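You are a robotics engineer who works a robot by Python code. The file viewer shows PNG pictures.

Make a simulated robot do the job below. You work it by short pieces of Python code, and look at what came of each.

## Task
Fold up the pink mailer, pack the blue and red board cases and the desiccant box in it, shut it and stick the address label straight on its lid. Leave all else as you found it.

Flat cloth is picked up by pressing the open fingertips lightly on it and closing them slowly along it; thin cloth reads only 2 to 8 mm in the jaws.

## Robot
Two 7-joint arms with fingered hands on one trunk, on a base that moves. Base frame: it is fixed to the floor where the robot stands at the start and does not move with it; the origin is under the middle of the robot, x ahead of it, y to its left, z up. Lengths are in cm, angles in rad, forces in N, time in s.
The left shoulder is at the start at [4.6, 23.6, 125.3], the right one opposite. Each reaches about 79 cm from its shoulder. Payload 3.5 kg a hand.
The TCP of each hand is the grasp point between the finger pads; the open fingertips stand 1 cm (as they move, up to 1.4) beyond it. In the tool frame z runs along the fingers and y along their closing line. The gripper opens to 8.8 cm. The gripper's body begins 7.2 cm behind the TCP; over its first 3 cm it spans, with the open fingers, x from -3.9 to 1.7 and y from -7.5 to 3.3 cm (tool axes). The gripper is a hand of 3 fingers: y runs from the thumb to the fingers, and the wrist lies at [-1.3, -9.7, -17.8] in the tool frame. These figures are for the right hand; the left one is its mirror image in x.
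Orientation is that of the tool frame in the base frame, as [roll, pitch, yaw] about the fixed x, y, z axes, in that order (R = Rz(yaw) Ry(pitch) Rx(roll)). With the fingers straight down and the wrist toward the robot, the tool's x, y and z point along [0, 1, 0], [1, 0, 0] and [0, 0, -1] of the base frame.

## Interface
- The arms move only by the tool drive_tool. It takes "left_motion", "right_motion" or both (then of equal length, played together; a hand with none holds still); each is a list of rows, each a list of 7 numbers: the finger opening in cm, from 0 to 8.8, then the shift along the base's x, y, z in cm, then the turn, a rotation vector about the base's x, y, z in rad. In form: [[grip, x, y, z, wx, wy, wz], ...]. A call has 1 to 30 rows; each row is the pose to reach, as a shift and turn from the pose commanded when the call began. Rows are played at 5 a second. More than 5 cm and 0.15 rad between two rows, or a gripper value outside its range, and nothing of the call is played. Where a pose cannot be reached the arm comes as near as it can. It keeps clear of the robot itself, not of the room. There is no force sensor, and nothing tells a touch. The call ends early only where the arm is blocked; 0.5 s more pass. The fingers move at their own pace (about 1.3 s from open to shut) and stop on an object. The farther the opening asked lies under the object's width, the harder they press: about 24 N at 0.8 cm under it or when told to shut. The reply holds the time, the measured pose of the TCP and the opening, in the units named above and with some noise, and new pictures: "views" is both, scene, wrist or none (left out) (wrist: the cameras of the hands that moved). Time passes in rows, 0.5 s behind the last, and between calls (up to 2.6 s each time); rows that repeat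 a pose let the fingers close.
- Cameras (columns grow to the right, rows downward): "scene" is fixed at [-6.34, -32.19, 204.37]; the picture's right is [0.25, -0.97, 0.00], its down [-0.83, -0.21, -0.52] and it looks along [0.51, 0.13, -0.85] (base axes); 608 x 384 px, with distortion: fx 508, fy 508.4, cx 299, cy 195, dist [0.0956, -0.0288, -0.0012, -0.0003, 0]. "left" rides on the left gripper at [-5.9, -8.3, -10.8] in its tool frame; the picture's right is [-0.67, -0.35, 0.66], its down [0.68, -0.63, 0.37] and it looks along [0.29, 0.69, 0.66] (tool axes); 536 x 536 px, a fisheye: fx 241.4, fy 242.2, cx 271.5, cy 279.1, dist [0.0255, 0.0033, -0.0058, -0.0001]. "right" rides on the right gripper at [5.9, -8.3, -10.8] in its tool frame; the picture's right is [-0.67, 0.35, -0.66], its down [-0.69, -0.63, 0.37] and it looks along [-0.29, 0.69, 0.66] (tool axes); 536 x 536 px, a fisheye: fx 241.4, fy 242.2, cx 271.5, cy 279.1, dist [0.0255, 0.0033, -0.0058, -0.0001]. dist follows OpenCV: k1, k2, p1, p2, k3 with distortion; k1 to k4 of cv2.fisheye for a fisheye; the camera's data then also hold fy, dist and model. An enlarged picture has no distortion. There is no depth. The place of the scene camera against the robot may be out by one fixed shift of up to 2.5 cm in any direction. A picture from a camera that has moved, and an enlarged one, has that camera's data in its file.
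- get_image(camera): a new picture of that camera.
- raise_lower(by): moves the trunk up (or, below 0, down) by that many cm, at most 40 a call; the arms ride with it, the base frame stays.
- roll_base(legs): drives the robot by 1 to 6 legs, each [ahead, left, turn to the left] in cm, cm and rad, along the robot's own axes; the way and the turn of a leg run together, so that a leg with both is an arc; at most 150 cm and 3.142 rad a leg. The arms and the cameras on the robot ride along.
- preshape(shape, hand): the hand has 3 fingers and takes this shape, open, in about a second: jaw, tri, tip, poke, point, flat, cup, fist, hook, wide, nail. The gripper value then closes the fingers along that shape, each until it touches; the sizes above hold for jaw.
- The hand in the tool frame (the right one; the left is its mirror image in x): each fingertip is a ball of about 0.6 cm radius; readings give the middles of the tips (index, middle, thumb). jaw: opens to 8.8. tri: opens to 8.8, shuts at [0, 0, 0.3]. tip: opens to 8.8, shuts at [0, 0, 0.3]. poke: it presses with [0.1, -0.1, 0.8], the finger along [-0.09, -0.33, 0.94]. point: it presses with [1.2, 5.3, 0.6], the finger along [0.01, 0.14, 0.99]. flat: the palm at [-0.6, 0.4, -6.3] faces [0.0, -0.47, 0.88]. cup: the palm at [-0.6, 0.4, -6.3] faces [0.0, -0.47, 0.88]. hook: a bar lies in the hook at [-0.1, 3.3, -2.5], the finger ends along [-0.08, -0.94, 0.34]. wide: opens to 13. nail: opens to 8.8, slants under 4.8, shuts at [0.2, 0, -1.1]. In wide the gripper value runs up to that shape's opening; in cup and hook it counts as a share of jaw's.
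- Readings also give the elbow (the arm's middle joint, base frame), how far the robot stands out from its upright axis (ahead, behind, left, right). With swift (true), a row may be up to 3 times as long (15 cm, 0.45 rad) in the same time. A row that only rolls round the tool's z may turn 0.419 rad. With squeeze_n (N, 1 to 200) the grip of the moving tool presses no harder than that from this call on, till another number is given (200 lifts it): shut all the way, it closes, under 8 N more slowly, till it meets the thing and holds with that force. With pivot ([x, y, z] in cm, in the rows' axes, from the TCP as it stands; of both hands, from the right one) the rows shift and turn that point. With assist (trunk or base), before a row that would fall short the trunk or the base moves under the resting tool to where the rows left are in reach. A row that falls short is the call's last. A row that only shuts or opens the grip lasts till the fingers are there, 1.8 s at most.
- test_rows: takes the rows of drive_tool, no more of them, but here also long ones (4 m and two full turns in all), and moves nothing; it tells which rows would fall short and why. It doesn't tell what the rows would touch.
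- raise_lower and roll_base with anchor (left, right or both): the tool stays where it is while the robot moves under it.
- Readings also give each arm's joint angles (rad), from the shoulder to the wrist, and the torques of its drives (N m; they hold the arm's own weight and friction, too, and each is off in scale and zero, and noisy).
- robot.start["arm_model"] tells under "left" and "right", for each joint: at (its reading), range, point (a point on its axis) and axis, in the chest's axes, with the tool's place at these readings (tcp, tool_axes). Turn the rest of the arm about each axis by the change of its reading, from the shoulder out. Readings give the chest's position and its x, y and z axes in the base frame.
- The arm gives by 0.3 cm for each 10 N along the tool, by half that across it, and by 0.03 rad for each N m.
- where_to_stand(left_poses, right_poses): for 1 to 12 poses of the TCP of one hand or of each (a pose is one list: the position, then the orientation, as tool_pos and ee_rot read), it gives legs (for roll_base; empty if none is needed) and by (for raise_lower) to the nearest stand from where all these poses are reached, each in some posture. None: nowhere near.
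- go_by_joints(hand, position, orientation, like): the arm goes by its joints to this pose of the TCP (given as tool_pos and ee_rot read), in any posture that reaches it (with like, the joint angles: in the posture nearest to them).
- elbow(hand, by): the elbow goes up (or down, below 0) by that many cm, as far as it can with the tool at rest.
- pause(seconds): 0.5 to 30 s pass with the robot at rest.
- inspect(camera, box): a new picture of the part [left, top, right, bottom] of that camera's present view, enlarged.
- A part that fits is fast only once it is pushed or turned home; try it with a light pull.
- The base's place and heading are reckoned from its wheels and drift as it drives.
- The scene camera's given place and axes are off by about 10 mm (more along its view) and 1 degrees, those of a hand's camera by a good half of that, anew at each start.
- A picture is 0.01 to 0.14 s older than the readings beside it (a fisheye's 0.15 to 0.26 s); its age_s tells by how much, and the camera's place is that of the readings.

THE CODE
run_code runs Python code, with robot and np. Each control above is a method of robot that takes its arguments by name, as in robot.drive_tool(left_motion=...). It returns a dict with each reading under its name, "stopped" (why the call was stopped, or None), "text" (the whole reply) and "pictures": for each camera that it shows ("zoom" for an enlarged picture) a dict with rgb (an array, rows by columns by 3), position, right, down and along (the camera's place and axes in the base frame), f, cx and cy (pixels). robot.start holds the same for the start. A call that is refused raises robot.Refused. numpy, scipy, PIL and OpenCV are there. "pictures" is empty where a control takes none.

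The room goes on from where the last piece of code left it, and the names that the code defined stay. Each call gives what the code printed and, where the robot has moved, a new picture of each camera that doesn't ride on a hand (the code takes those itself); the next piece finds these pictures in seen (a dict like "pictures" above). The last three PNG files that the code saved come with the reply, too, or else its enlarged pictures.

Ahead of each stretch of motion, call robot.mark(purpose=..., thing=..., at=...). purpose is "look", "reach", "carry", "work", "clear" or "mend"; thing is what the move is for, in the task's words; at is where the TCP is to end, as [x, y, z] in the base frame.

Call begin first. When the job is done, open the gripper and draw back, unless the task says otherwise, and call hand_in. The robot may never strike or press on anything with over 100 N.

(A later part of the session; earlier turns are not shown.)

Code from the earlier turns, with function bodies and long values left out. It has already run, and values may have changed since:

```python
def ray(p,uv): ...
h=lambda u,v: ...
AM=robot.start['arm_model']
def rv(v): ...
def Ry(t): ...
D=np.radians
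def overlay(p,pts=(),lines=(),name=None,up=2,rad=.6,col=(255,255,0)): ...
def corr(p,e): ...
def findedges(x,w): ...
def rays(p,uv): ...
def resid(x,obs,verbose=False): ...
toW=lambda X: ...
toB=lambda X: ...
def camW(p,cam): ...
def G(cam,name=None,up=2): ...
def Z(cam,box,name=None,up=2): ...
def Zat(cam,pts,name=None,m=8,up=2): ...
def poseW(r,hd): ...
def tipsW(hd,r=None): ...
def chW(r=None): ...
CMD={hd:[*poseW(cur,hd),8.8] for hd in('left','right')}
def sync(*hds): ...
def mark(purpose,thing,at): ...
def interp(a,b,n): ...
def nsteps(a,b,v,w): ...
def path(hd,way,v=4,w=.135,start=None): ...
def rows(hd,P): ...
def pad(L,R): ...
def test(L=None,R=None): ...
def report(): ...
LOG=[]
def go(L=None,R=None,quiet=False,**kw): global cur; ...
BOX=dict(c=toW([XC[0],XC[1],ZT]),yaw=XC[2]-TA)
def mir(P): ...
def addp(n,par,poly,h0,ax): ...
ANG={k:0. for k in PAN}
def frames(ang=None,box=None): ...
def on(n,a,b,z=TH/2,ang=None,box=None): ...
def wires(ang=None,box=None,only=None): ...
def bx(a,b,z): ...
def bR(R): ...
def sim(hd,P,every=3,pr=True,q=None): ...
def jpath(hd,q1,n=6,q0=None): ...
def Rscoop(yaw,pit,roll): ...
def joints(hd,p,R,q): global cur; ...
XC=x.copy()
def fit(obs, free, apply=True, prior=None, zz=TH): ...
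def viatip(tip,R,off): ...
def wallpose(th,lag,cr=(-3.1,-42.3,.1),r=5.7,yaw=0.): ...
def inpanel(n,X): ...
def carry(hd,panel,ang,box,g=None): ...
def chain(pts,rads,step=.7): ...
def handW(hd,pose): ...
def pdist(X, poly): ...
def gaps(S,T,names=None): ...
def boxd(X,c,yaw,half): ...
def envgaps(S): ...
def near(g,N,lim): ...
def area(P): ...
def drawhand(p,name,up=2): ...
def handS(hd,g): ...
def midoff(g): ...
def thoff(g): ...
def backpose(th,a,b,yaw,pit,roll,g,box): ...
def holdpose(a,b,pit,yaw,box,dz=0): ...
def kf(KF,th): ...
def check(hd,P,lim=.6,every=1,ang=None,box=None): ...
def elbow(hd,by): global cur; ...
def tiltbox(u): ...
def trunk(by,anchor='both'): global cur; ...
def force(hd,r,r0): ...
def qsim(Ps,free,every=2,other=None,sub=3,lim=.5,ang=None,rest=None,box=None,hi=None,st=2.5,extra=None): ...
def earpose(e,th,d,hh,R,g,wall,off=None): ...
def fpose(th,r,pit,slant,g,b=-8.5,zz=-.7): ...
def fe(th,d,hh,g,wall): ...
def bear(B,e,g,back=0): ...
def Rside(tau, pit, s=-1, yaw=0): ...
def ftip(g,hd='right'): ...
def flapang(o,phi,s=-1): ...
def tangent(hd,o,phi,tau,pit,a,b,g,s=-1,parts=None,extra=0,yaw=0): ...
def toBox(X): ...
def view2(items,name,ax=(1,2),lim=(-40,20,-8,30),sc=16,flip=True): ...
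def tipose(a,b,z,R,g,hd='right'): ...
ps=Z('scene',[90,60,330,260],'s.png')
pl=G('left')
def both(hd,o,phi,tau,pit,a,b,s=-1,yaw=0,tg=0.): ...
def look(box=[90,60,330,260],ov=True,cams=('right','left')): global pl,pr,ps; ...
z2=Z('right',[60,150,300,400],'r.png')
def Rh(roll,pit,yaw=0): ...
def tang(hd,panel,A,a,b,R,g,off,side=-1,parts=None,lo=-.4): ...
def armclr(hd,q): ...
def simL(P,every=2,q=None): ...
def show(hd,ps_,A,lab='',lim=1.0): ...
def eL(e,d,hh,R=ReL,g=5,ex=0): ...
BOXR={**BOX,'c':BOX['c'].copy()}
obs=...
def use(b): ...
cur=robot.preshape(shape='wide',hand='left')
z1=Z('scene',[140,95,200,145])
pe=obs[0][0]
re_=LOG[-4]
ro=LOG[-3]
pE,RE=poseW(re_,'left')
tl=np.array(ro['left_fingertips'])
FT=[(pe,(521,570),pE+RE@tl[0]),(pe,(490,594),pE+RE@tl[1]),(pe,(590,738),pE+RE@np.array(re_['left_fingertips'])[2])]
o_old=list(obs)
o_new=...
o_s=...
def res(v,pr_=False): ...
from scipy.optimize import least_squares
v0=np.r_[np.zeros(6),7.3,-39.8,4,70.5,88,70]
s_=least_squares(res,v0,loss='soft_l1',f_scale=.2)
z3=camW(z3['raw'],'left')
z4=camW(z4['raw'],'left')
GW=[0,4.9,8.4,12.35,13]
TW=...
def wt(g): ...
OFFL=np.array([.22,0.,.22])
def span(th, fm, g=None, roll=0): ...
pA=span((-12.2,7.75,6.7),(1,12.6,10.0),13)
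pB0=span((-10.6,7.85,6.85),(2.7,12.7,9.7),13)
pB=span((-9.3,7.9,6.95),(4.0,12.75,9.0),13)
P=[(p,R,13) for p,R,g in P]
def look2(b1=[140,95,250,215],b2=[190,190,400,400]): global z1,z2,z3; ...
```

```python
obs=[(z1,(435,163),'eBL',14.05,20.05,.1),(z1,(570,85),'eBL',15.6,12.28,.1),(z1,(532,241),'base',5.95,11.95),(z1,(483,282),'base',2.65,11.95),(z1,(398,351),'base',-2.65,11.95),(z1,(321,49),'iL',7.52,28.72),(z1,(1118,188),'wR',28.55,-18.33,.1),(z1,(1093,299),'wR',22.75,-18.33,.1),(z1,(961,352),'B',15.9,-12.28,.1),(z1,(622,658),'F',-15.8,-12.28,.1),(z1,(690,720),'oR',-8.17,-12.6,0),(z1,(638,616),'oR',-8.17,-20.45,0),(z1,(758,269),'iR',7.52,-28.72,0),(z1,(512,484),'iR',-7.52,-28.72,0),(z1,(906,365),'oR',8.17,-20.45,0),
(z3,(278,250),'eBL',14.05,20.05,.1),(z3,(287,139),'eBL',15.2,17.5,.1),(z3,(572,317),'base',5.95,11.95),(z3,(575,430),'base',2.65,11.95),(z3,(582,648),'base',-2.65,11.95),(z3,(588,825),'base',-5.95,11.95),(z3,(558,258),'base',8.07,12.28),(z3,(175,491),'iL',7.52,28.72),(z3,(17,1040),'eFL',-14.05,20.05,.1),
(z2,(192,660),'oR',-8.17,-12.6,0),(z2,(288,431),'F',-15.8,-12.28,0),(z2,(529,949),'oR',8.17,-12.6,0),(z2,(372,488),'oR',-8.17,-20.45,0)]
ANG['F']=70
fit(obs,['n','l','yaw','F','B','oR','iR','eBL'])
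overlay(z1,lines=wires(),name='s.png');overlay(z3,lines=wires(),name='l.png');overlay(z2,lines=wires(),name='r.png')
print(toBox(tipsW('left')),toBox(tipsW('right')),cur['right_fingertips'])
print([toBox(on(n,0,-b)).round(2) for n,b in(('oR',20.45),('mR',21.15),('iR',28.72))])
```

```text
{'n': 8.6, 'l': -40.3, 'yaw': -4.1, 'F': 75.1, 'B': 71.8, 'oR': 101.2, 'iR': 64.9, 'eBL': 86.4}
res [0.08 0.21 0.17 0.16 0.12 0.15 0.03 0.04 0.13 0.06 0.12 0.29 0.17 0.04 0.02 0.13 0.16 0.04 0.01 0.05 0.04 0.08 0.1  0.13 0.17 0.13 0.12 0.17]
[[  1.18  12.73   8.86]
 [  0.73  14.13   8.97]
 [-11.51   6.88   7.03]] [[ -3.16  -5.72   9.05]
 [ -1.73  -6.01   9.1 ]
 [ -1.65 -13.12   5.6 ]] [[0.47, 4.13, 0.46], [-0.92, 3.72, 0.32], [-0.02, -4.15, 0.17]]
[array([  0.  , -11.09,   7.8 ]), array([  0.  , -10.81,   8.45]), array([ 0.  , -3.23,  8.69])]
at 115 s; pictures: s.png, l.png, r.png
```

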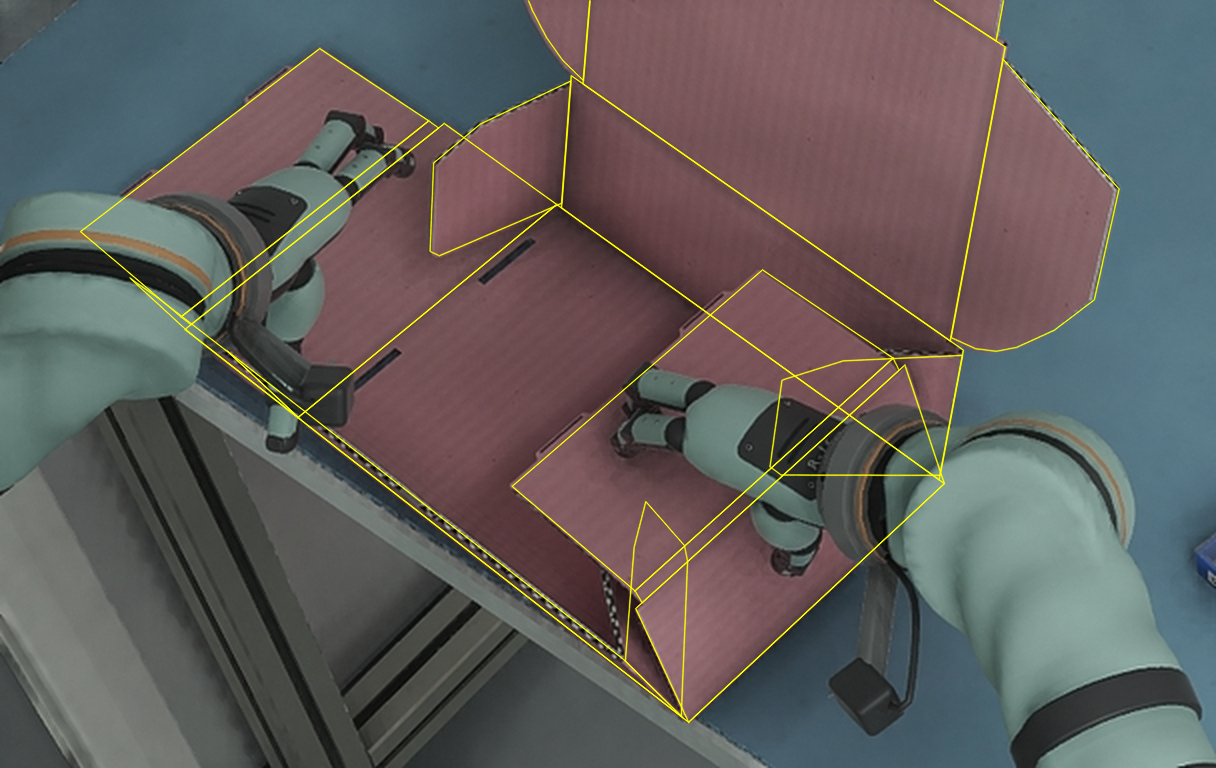

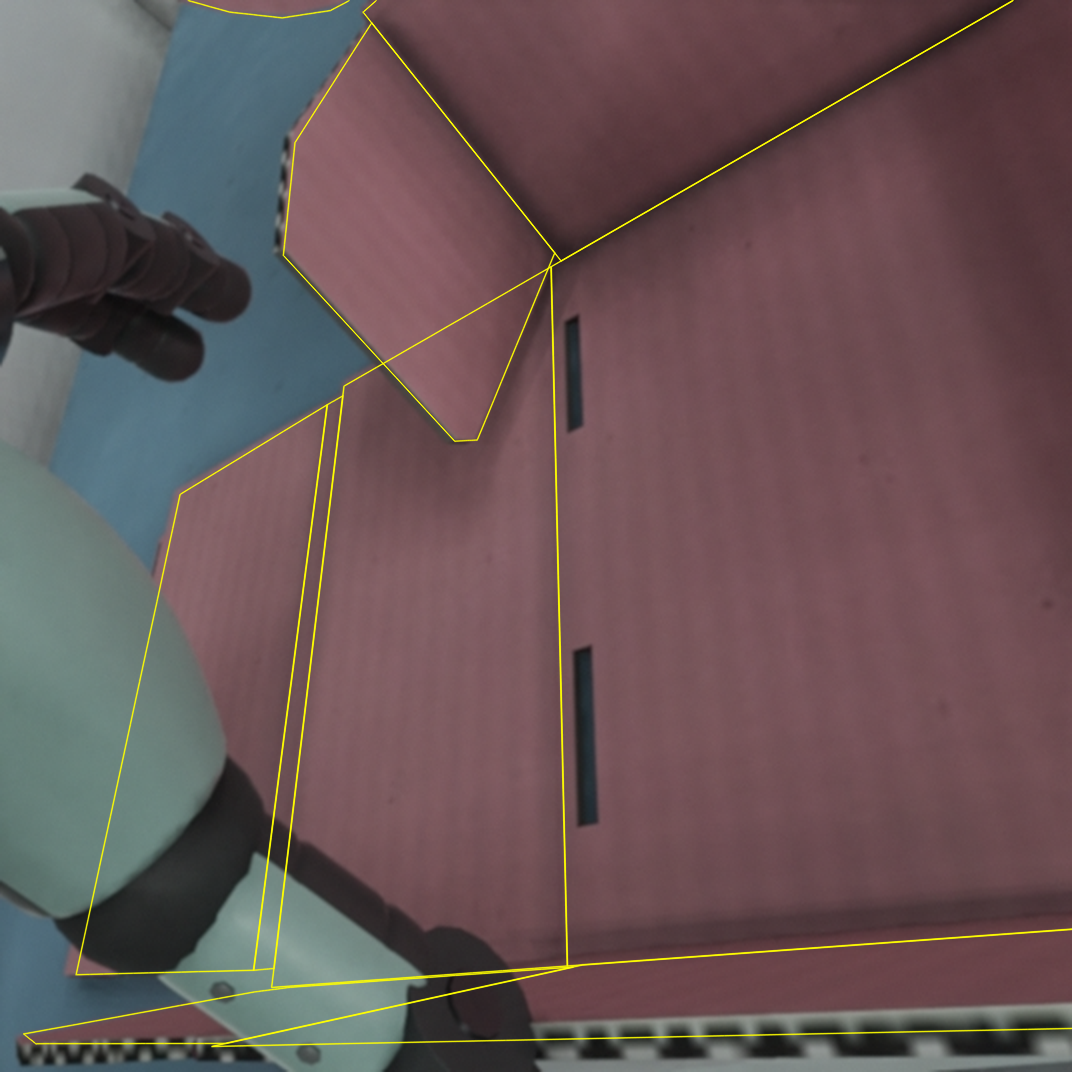

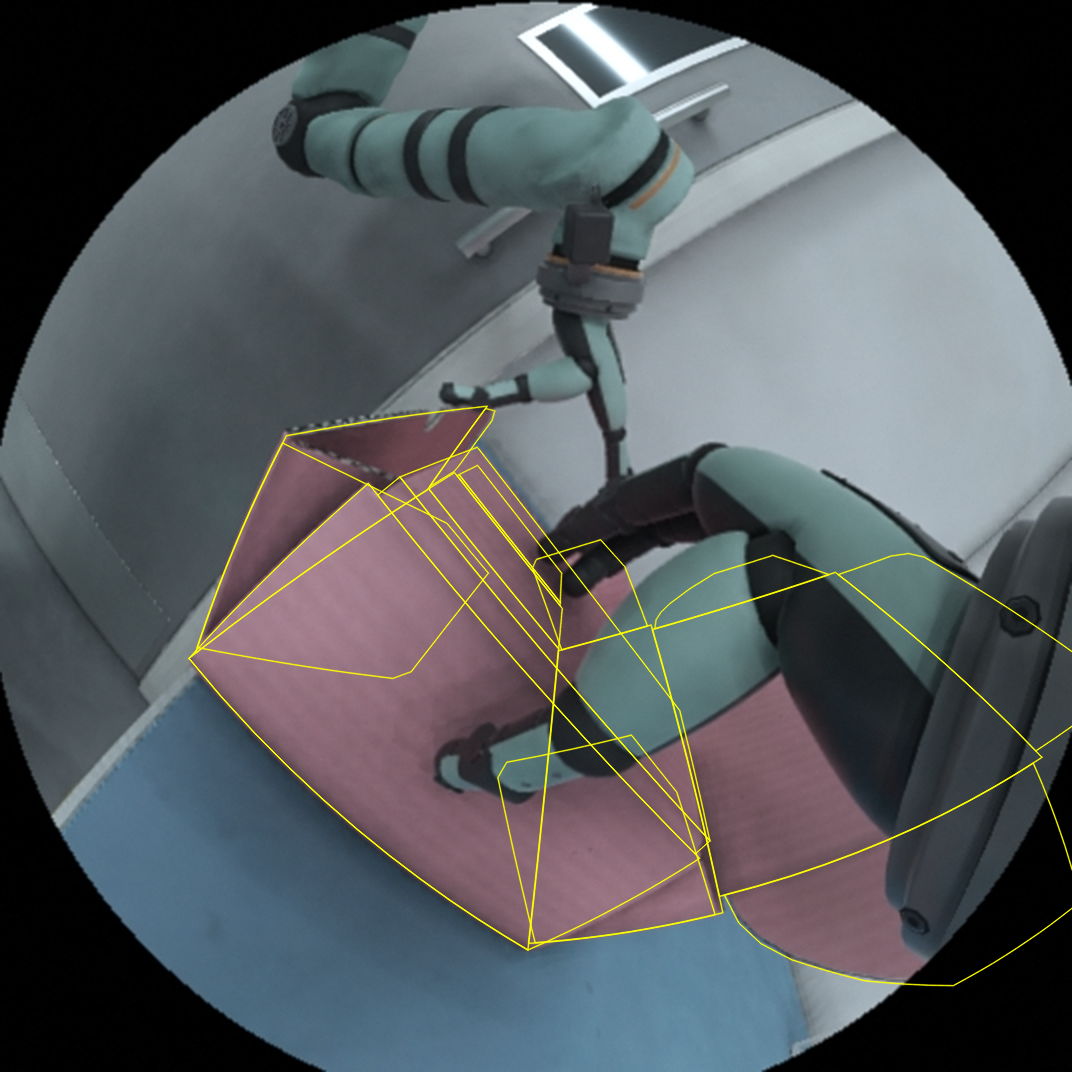

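```python
ANG['eFR']=143
t=robot.test_rows(left_motion=[[13,0,0,0,0,0,0]])['text'];print(t)
X=toW(np.array(eval(t.split('(base frame): ')[1].split('\n')[0])));p_,R_=poseW(cur,'left');print((X-p_)@R_, toBox(X))
z3=Z('left',[200,215,290,305]);z1=Z('scene',[160,105,200,135]);z2=Z('right',[200,150,360,290])
overlay(z3,pts=tipsW('left'),name='l.png');overlay(z1,pts=tipsW('left'),name='s.png');overlay(z2,pts=tipsW('left'),name='r.png');
```

```text
every row is in reach
left fingertips at the last pose, as now bent (base frame): [[76.4, 28.2, 88.9], [76.4, 29.7, 88.9], [62.4, 28.3, 86.8]]
[[-0.34  7.05 -1.16]
 [ 1.16  7.08 -1.16]
 [ 0.05 -7.1  -1.13]] [[  1.22  12.87   8.9 ]
 [  0.57  14.22   8.9 ]
 [-11.48   6.96   6.8 ]]
at 115 s; pictures: scene, l.png, s.png, r.png
```

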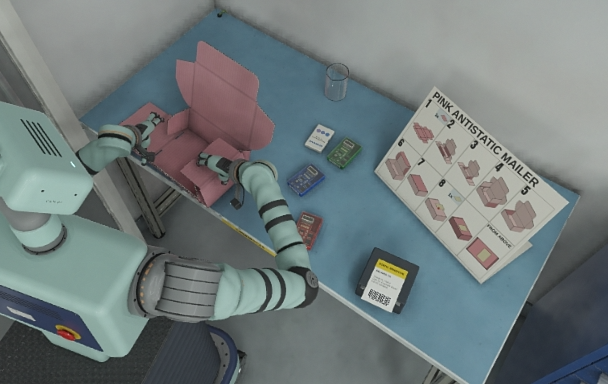

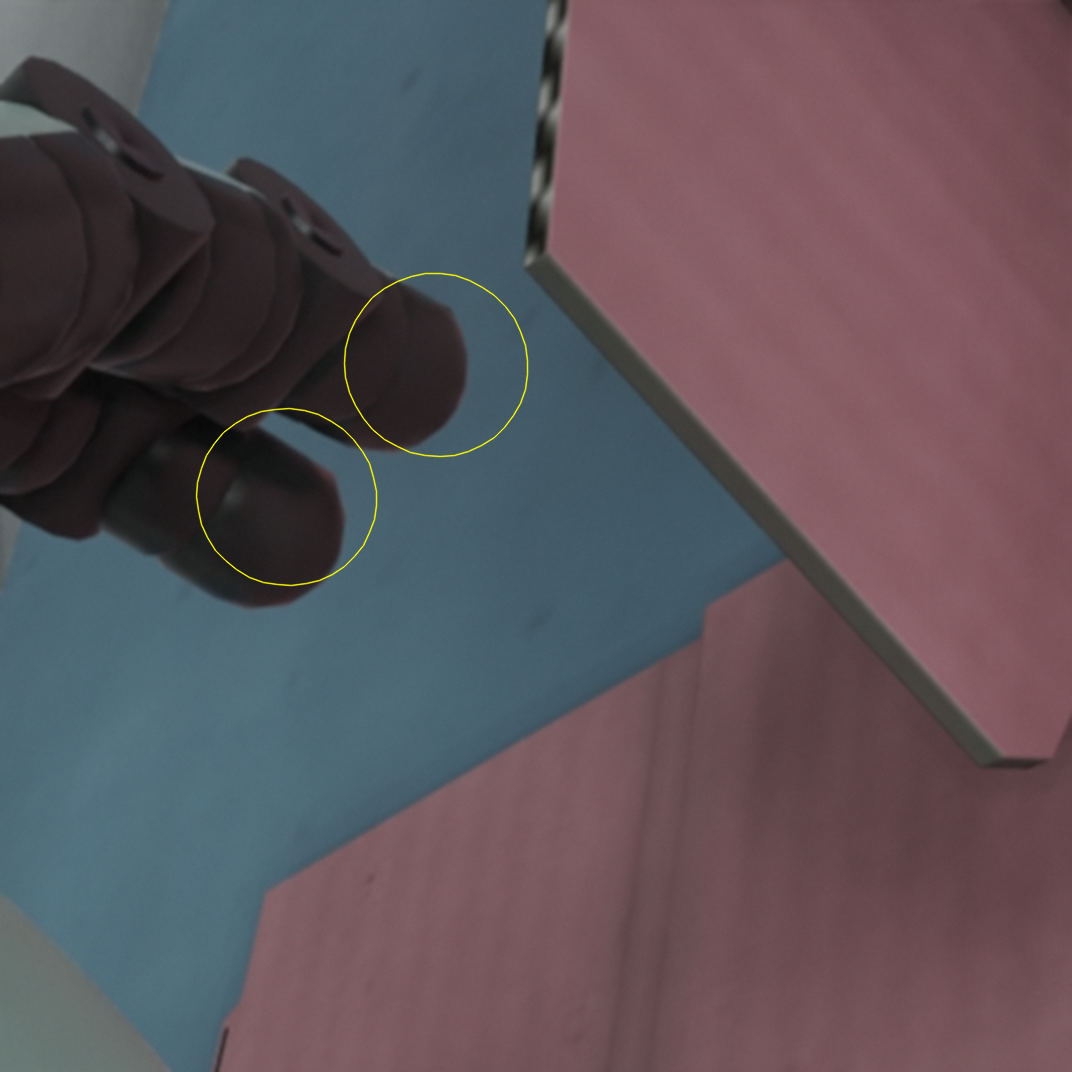

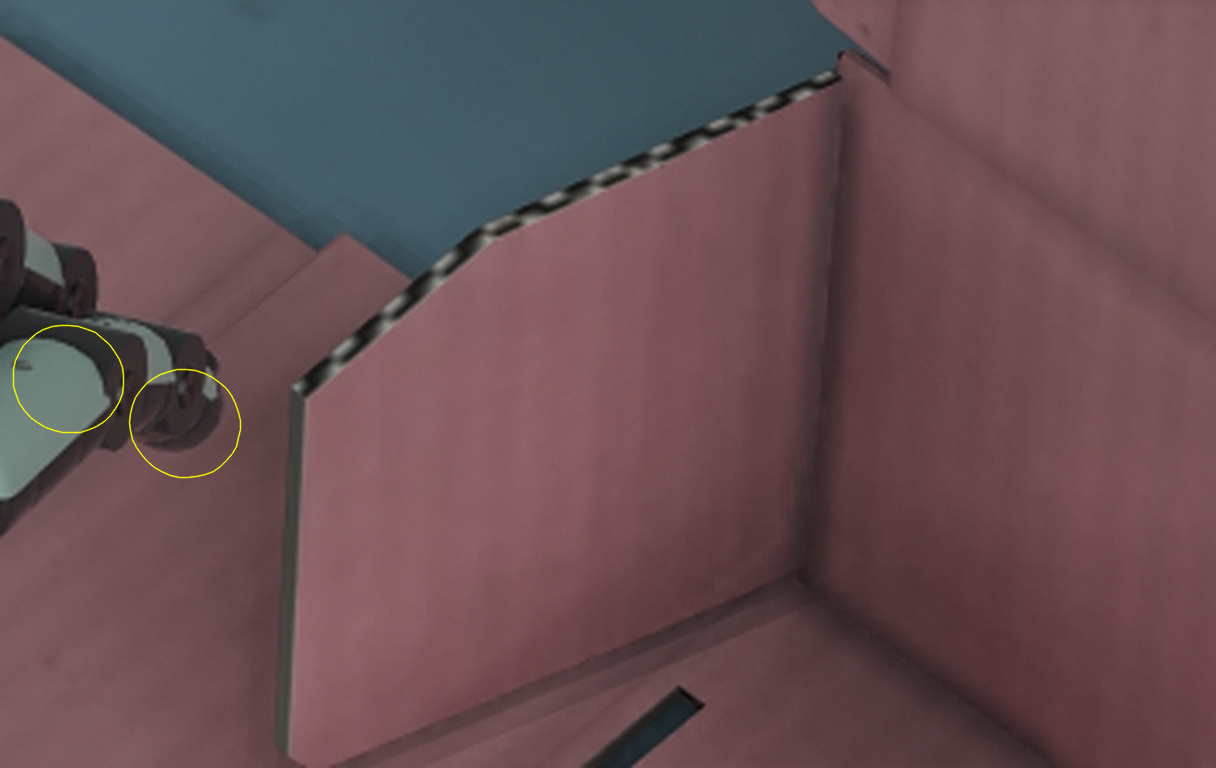

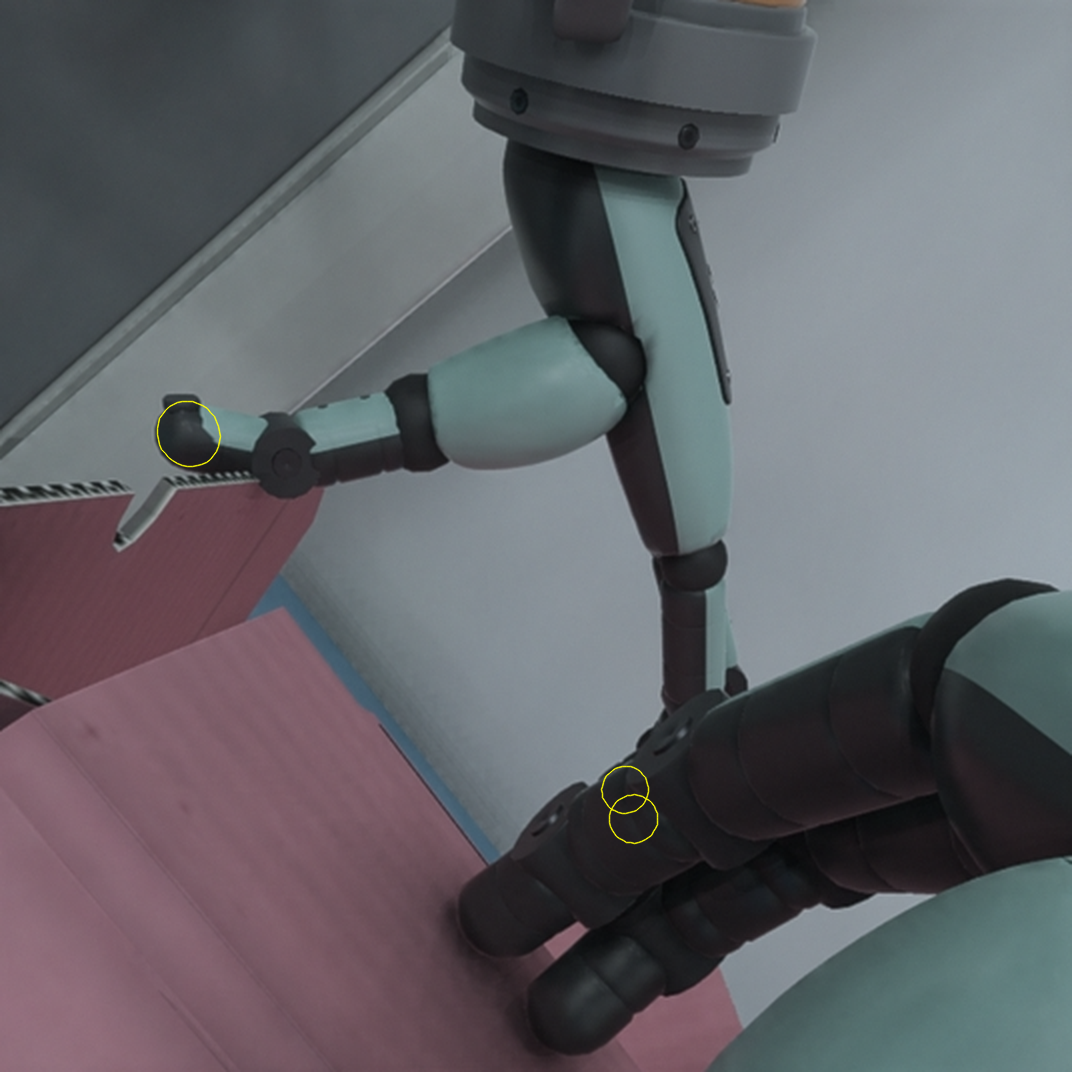

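```python
TW[-1]=[[-.38,7.05,-1.18],[1.13,7.13,-1.22],[0,-7.13,-1.3]]
p_,R_=poseW(cur,'left')
# thumb's joints in the tool frame, from the right camera's side view
for uv in((188,433),(286,462),(415,425),(615,365)):
    d=ray(z2,h(*uv));o=z2['position'];t=((p_-o)@R_[:,0])/(d@R_[:,0]);print(((o+t*d-p_)@R_).round(2))
def span2(fm,yaw,zth,g=13,roll=0):
    t=wt(g);L_=np.linalg.norm(t[:2].mean(0)-t[2]);hz=np.sqrt(L_**2-(zth-fm[2])**2)
    return span((fm[0]-hz*np.cos(D(yaw)),fm[1]-hz*np.sin(D(yaw)),zth),fm,g,roll)
def earpt(B,d=6.6,dz=0,db=-.08): return toBox(on('eBL',8.17+7.03-(d-5.22)*.451,12.28+d,.1,{'B':B}))+[0,db,dz]
print(earpt(72),earpt(80),earpt(90))
RL=-18
h1=span2(np.array([1.5,13.3,9.6]),25,8.5,13,-5);h2=span2(earpt(72,dz=1.3),17,8.9,13,RL);h3=span2(earpt(72,dz=.1),17,8.7,13,RL)
for q_ in (h1,h2,h3): print(toBox(q_[0]+OFFL+wt(13)@q_[1].T).round(2).tolist(), q_[1][:,2].round(2))
PL=path('left',[(*h1,2.),(*h2,2.),(*h3,.6)]);simL(PL,2)
def flap2(o,m,i,s=-1):
    k='R' if s<0 else 'L';return {'o'+k:o,'m'+k:m,'i'+k:i}
def rollpose(hd,o,m,i,tau,pit,a,b,g=None,s=-1,tg=0.,yaw=0):
    k='R' if s<0 else 'L';A=flap2(o,m,i,s);R=Rside(tau,pit,s,yaw);T=frames(A)
    for g_ in ([g] if g is not None else np.arange(8.8,-.01,-.1)):
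        ps_=tang(hd,'i'+k,A,a,s*b,R,g_,ftip(g_,hd),parts=['index','middle'])
        S,N=handW(hd,ps_)
        if gaps(S,T,['o'+k])['o'+k][N=='thumb'].min()<=tg: break
    return ps_
r1=(CMD['right'][0]+[0,-.1,.6],None,6.9)
r2=rollpose('right',89,12,70,32,4,-2.3,26.1,tg=.6)
PR=path('right',[r1,(*r2,.8)]);show('right',r2,flap2(89,12,70));sim('right',PR,2);print(len(PL),len(PR),[round(x[2],2) for x in PR])
```

```text
[-0.   -7.14 -1.38]
[-0.   -5.34 -2.19]
[ 0.   -3.89 -4.46]
[ 0.   -1.68 -8.02]
[ 3.89 12.61  8.23] [ 2.8  12.61  7.55] [ 1.58 12.61  6.51]
[[1.76, 12.59, 9.64], [1.24, 14.01, 9.56], [-11.35, 7.31, 8.5]] [ 0.11 -0.05 -0.99]
[[4.03, 11.9, 9.74], [3.74, 13.32, 9.32], [-9.71, 8.46, 8.9]] [ 0.12 -0.29 -0.95]
[[4.04, 11.9, 8.54], [3.73, 13.32, 8.11], [-9.71, 8.45, 8.7]] [ 0.05 -0.31 -0.95]
  1 [ 0.46  0.41 -0.36  1.98  0.76 -1.73  1.24] err 0.0 elb [-31. -20.  12.] wr [ -7. -29.  24.] handle 12.1 post 18.4 maxl -19.7
  3 [ 0.47  0.46 -0.3   1.9   0.93 -1.54  1.08] err 0.0 elb [-31. -18.  13.] wr [ -5. -26.  24.] handle 9.6 post 15.4 maxl -18.3
  5 [ 0.5   0.45 -0.31  1.86  0.99 -1.6   1.11] err 0.0 elb [-30. -18.  13.] wr [ -4. -26.  24.] handle 9.2 post 15.0 maxl -18.3
 g 6.0 tcp [ -2.5 -11.    8.5] tip [-2.3 -7.8 10.2] th [ -2.5 -14.    6.4] oR/thumb 0.6 iR/index 0.0 |  hands 10.6
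  1 [ 0.49  0.66 -0.54  1.84  1.67 -0.91 -0.56] err 0.0 0.00 elb [-11. -91.  16.] wr [  5. -68.  19.]
  2 [ 0.42  0.65 -0.51  1.88  1.62 -0.84 -0.55] err 0.0 0.00 elb [-13. -91.  15.] wr [  4. -69.  18.]
6 3 [np.float64(6.9), np.float64(6.45), np.float64(6.0)]
at 115 s; pictures: none, as the robot has not moved
```

```python
PR_=[tuple(CMD['right'])]*(len(PL))+PR
mark('mend','pink mailer (hold back-left ear, free the right ears)',h3[0])
go(L=[(p,R,13) for p,R,g in PL],R=PR_)
ANG.update(flap2(89,12,70))
print(toBox(tipsW('left')),toBox(tipsW('right')))
look2(b2=[190,200,420,400]);overlay(z3,lines=wires(),name='l.png');
```

```text
msg ["left joints allow a turn about the tool's z of: [4.887, -1.396]", "right joints allow a turn about the tool's z of: [1.396, -5.76]"]
t 117.4
  left W [  6.52 -30.16   7.4 ] err [0.19 0.02 0.24] [ 0.3 -0.2  0. ] open 13.0 elb [-30. -18.  13.] 
     q [0.497, 0.449, -0.293, 1.871, 0.99, -1.609, 1.108] tq [8.72, 2.9, 1.56, 2.91, -0.06, -0.03, -0.04]
  right W [  5.34 -51.     8.53] err [0.05 0.15 0.03] [-0.  -0.2  0.3] open 5.76 elb [-13. -92.  15.] 
     q [0.419, 0.644, -0.499, 1.894, 1.609, -0.853, -0.534] tq [6.45, 4.82, 4.0, 3.0, 0.22, 0.34, -0.14]
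[[ 4.12 11.91  8.77]
 [ 3.78 13.23  8.2 ]
 [-9.71  8.44  8.66]] [[ -2.98  -7.66   9.97]
 [ -1.55  -7.78  10.21]
 [ -2.48 -13.55   6.44]]
at 117 s; pictures: scene, s.png, r.png, l.png
```

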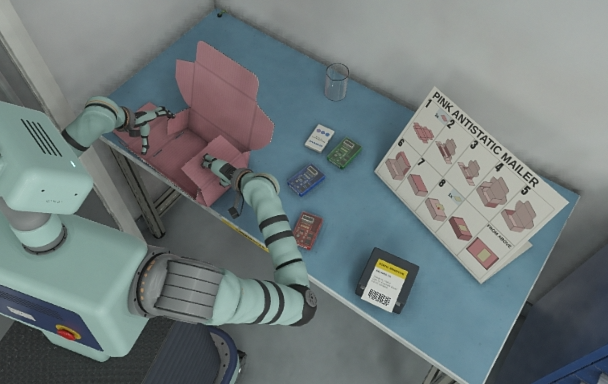

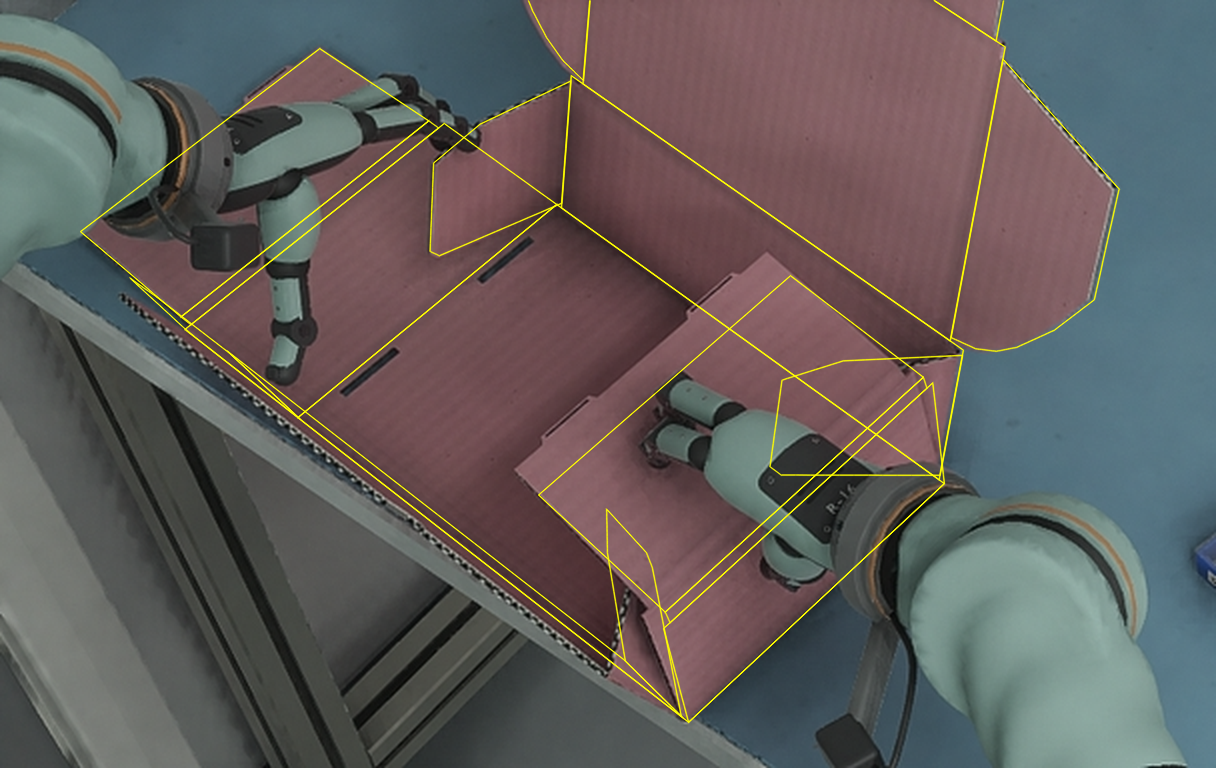

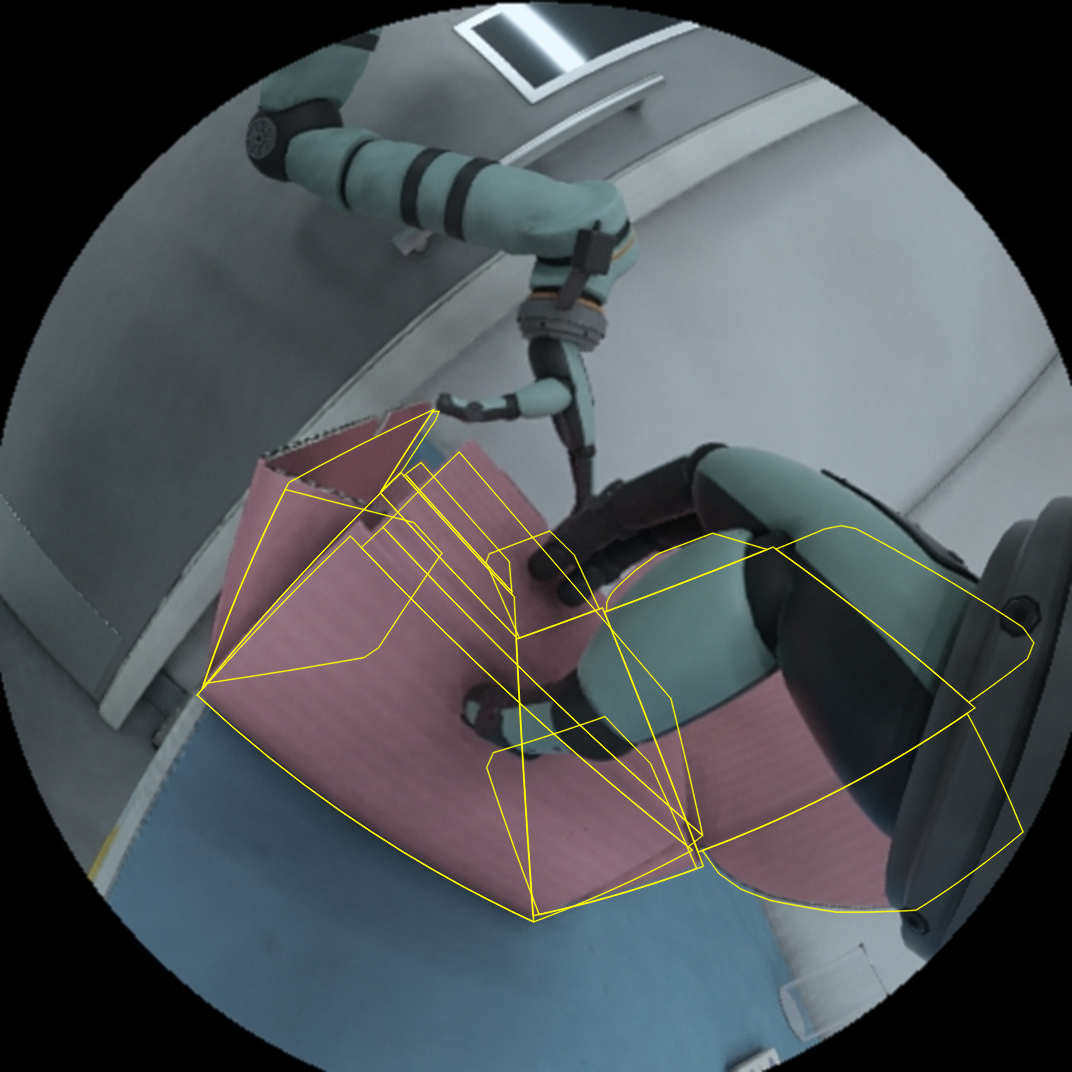

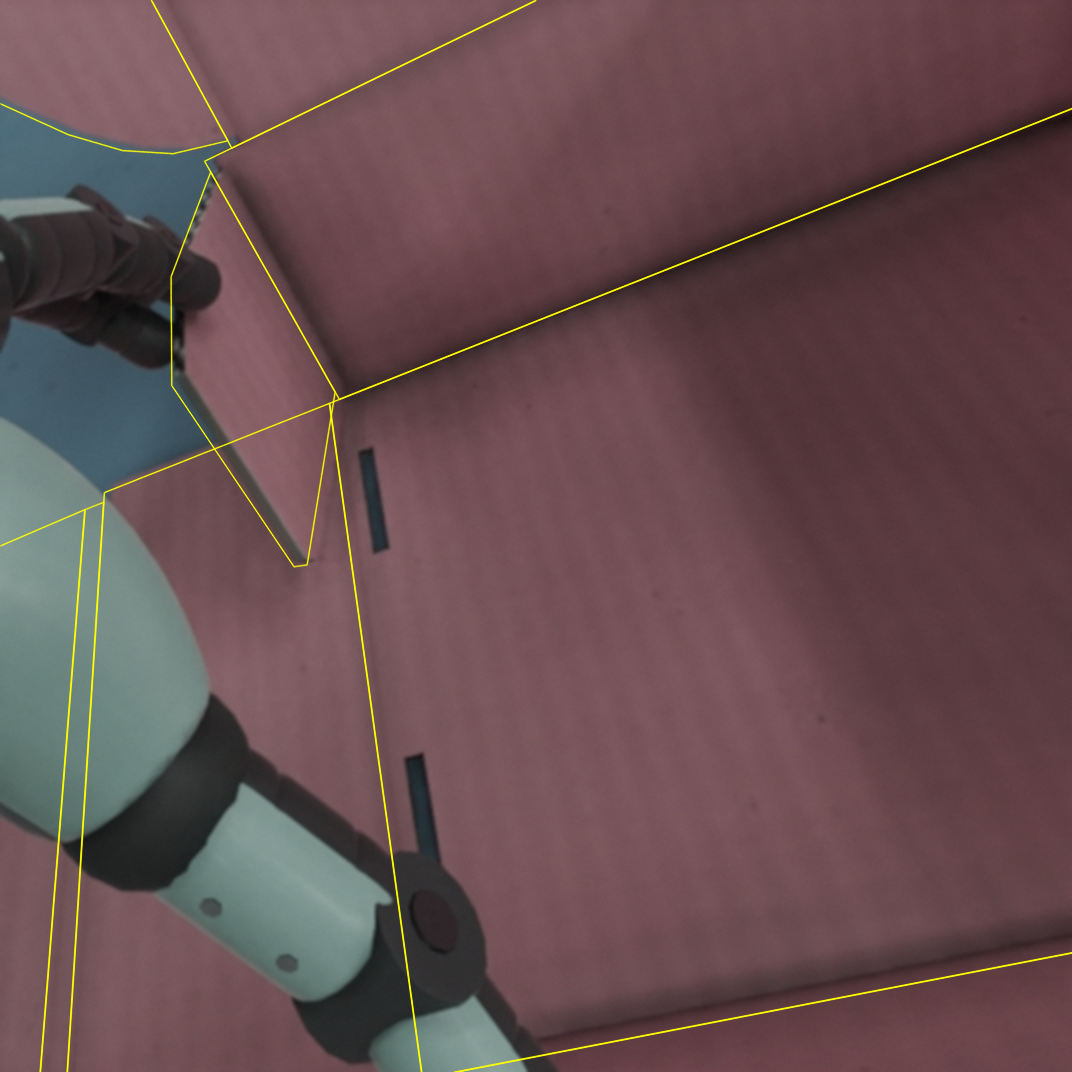

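```python
z2=Z('right',[80,190,330,440],'r.png');z1=Z('scene',[170,125,250,215],'s.png');z3=Z('left',[330,120,536,380],'l.png')
```

```text
at 117 s; pictures: r.png, s.png, l.png
```

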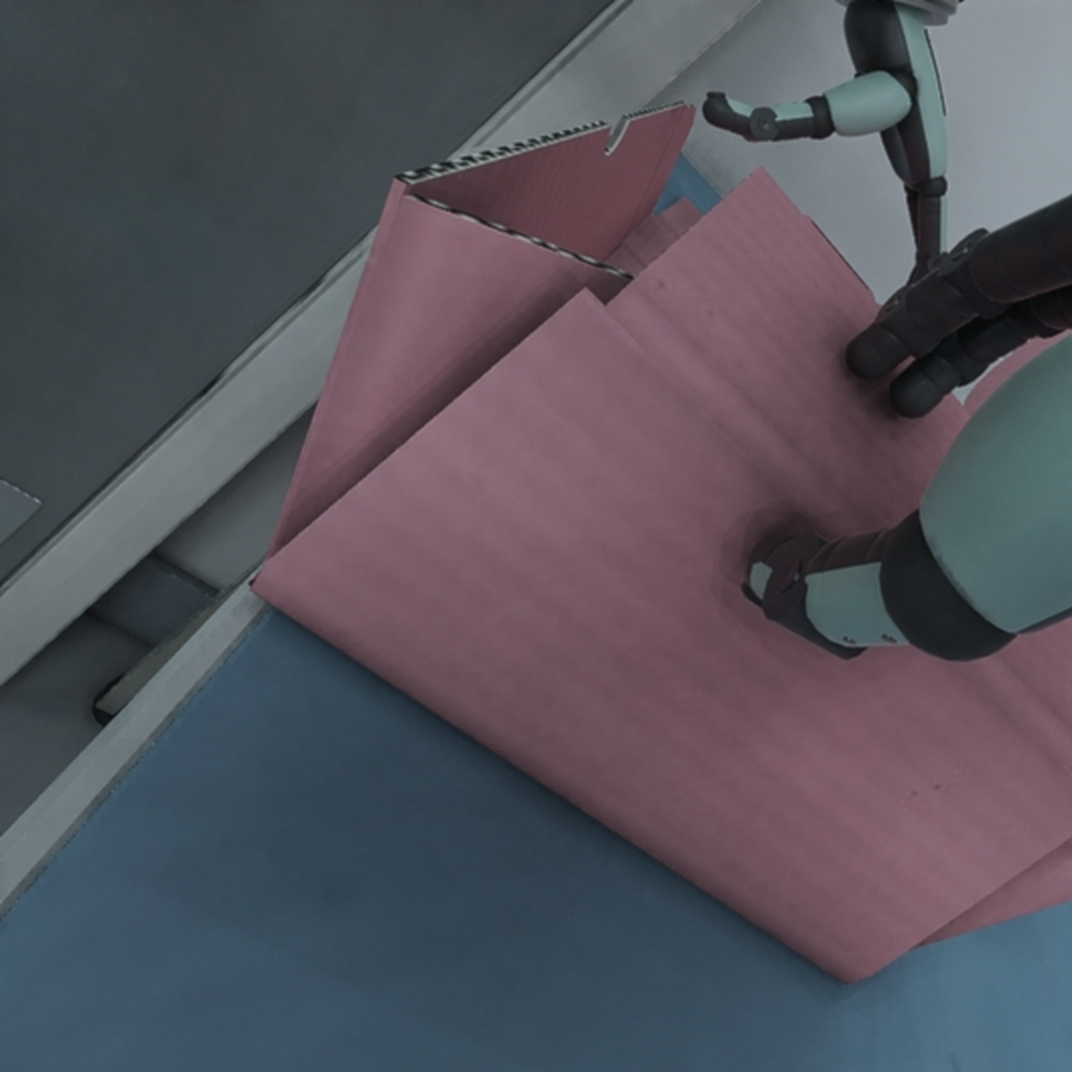

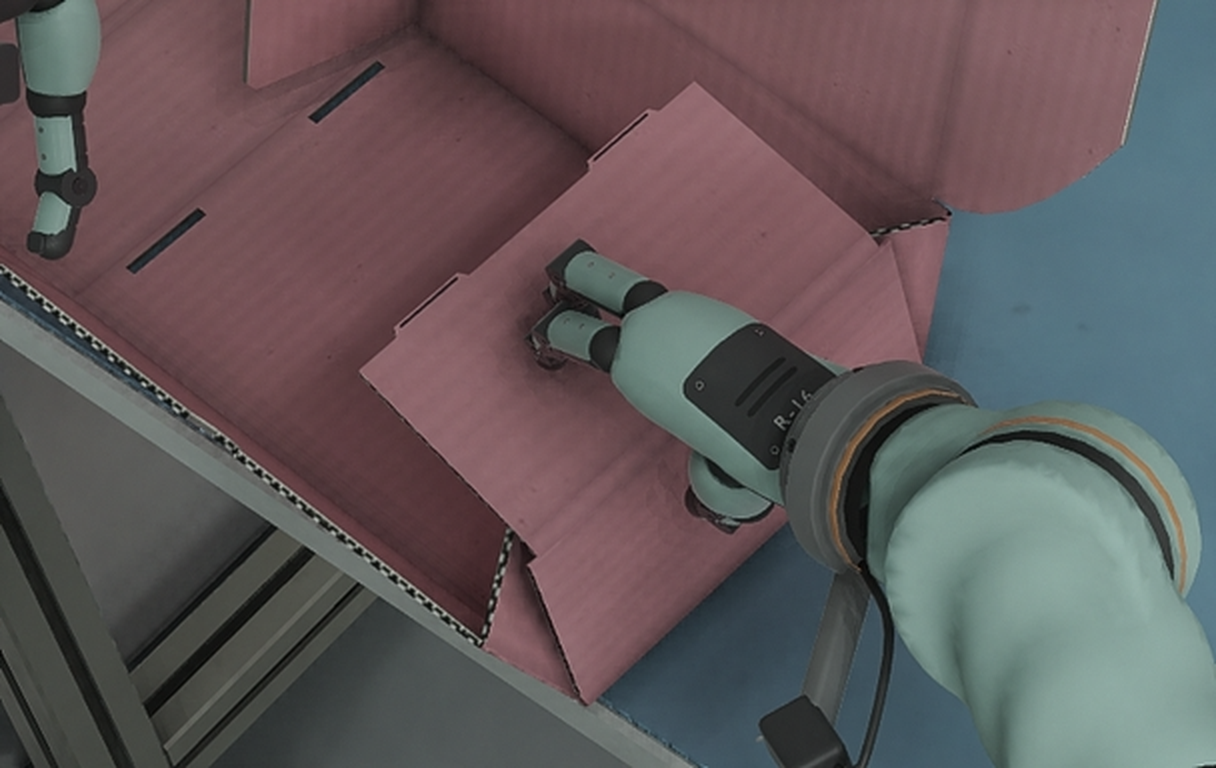

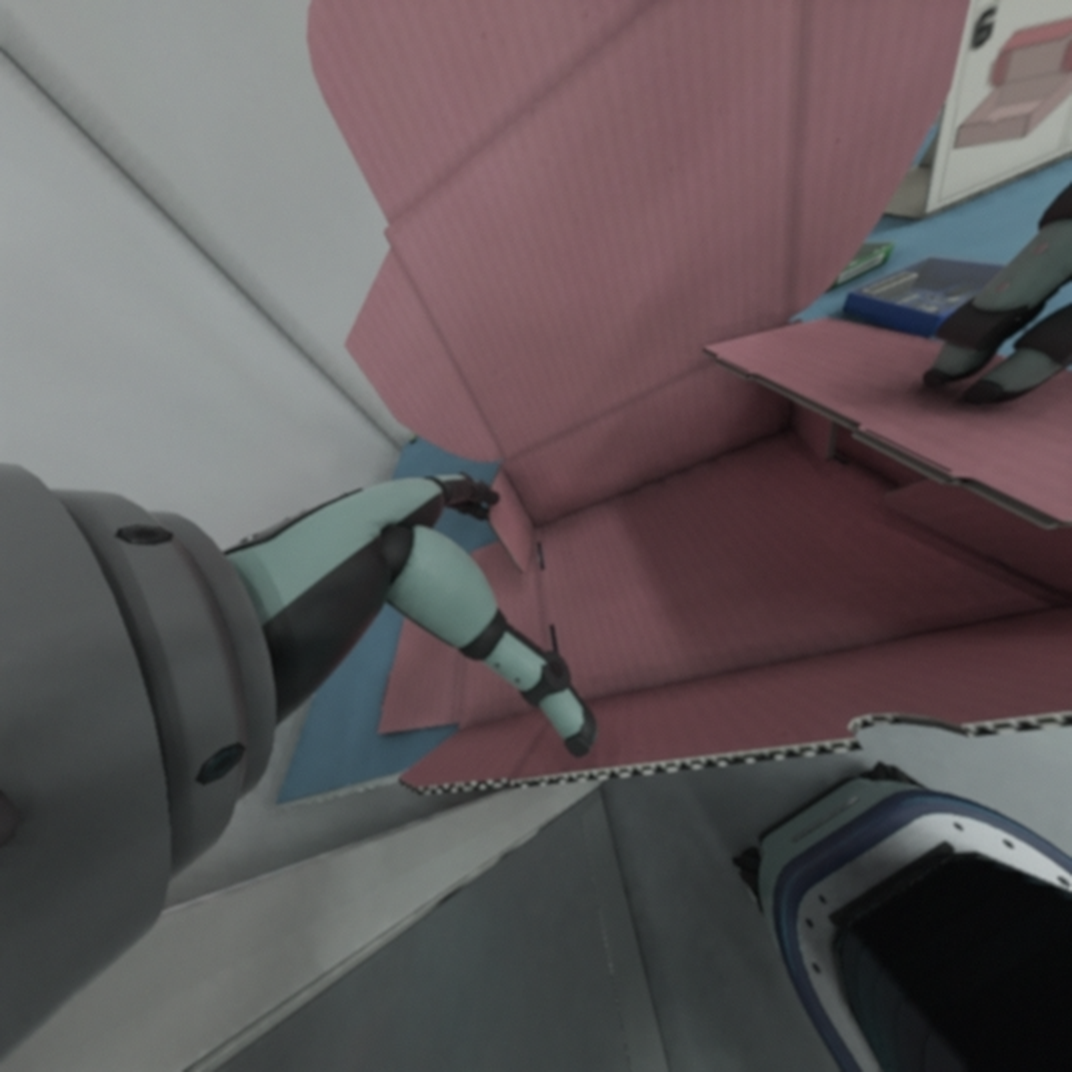

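```python
obs=[(z1,(360,371),'iR',-7.52,-28.72,0),(z1,(695,82),'iR',7.52,-28.72,0),(z1,(528,568),'oR',-8.17,-20.45,0),(z1,(892,244),'oR',8.17,-20.45,0),(z1,(585,706),'oR',-8.17,-12.6,0),(z1,(483,645),'F',-15.8,-12.28,.1),(z1,(949,212),'B',15.9,-12.28,.1),(z1,(381,64),'base',5.95,11.95),(z1,(131,270),'base',-5.95,11.95),(z1,(1123,146),'wR',22.75,-18.33,.1),
(z2,(250,586),'oR',-8.17,-12.6,0),(z2,(585,288),'oR',-8.17,-20.45,0),(z2,(761,167),'iR',-7.52,-28.72,0),(z2,(397,177),'F',-15.8,-12.28,0),(z2,(850,983),'oR',8.17,-12.6,0),(z2,(606,304),'mR',-7.8,-20.45,0),
(z3,(704,348),'iR',7.52,-28.72,.1),(z3,(831,457),'eBR',8.7,-19.9,.1),(z3,(884,494),'eFR',-8.7,-19.9),(z3,(345,345),'wL',28.55,18.33),(z3,(400,780),'eFL',-14.05,20.05,.1)]
fit(obs,['n','l','yaw','F','B','oR','mR','iR','eBR','eFR'])
overlay(z1,lines=wires(),name='s.png');overlay(z2,lines=wires(),pts=tipsW('right'),name='r.png')
print([toBox(on(n,0,-b)).round(2) for n,b in(('oR',20.45),('mR',21.15),('iR',28.72))]);print([inpanel('iR',x) for x in tipsW('right')])
```

```text
{'n': 8.6, 'l': -40.3, 'yaw': -4.3, 'F': 68.7, 'B': 71.2, 'oR': 96.4, 'mR': 22.3, 'iR': 47.7, 'eBR': 113.4, 'eFR': 114.1}
res [0.1  0.11 0.12 0.08 0.08 0.08 0.19 0.12 0.13 0.23 0.15 0.02 0.11 0.12 0.16 0.05 0.15 0.14 0.19 0.33 0.37]
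[array([  0.  , -11.74,   7.9 ]), array([ -0.  , -11.41,   8.52]), array([-0.  , -4.04, 10.32])]
[array([ -2.93, -25.02,  -0.46]), array([ -1.49, -24.96,  -0.72]), array([ -2.4 , -18.46,   1.58])]
at 117 s; pictures: s.png, r.png
```

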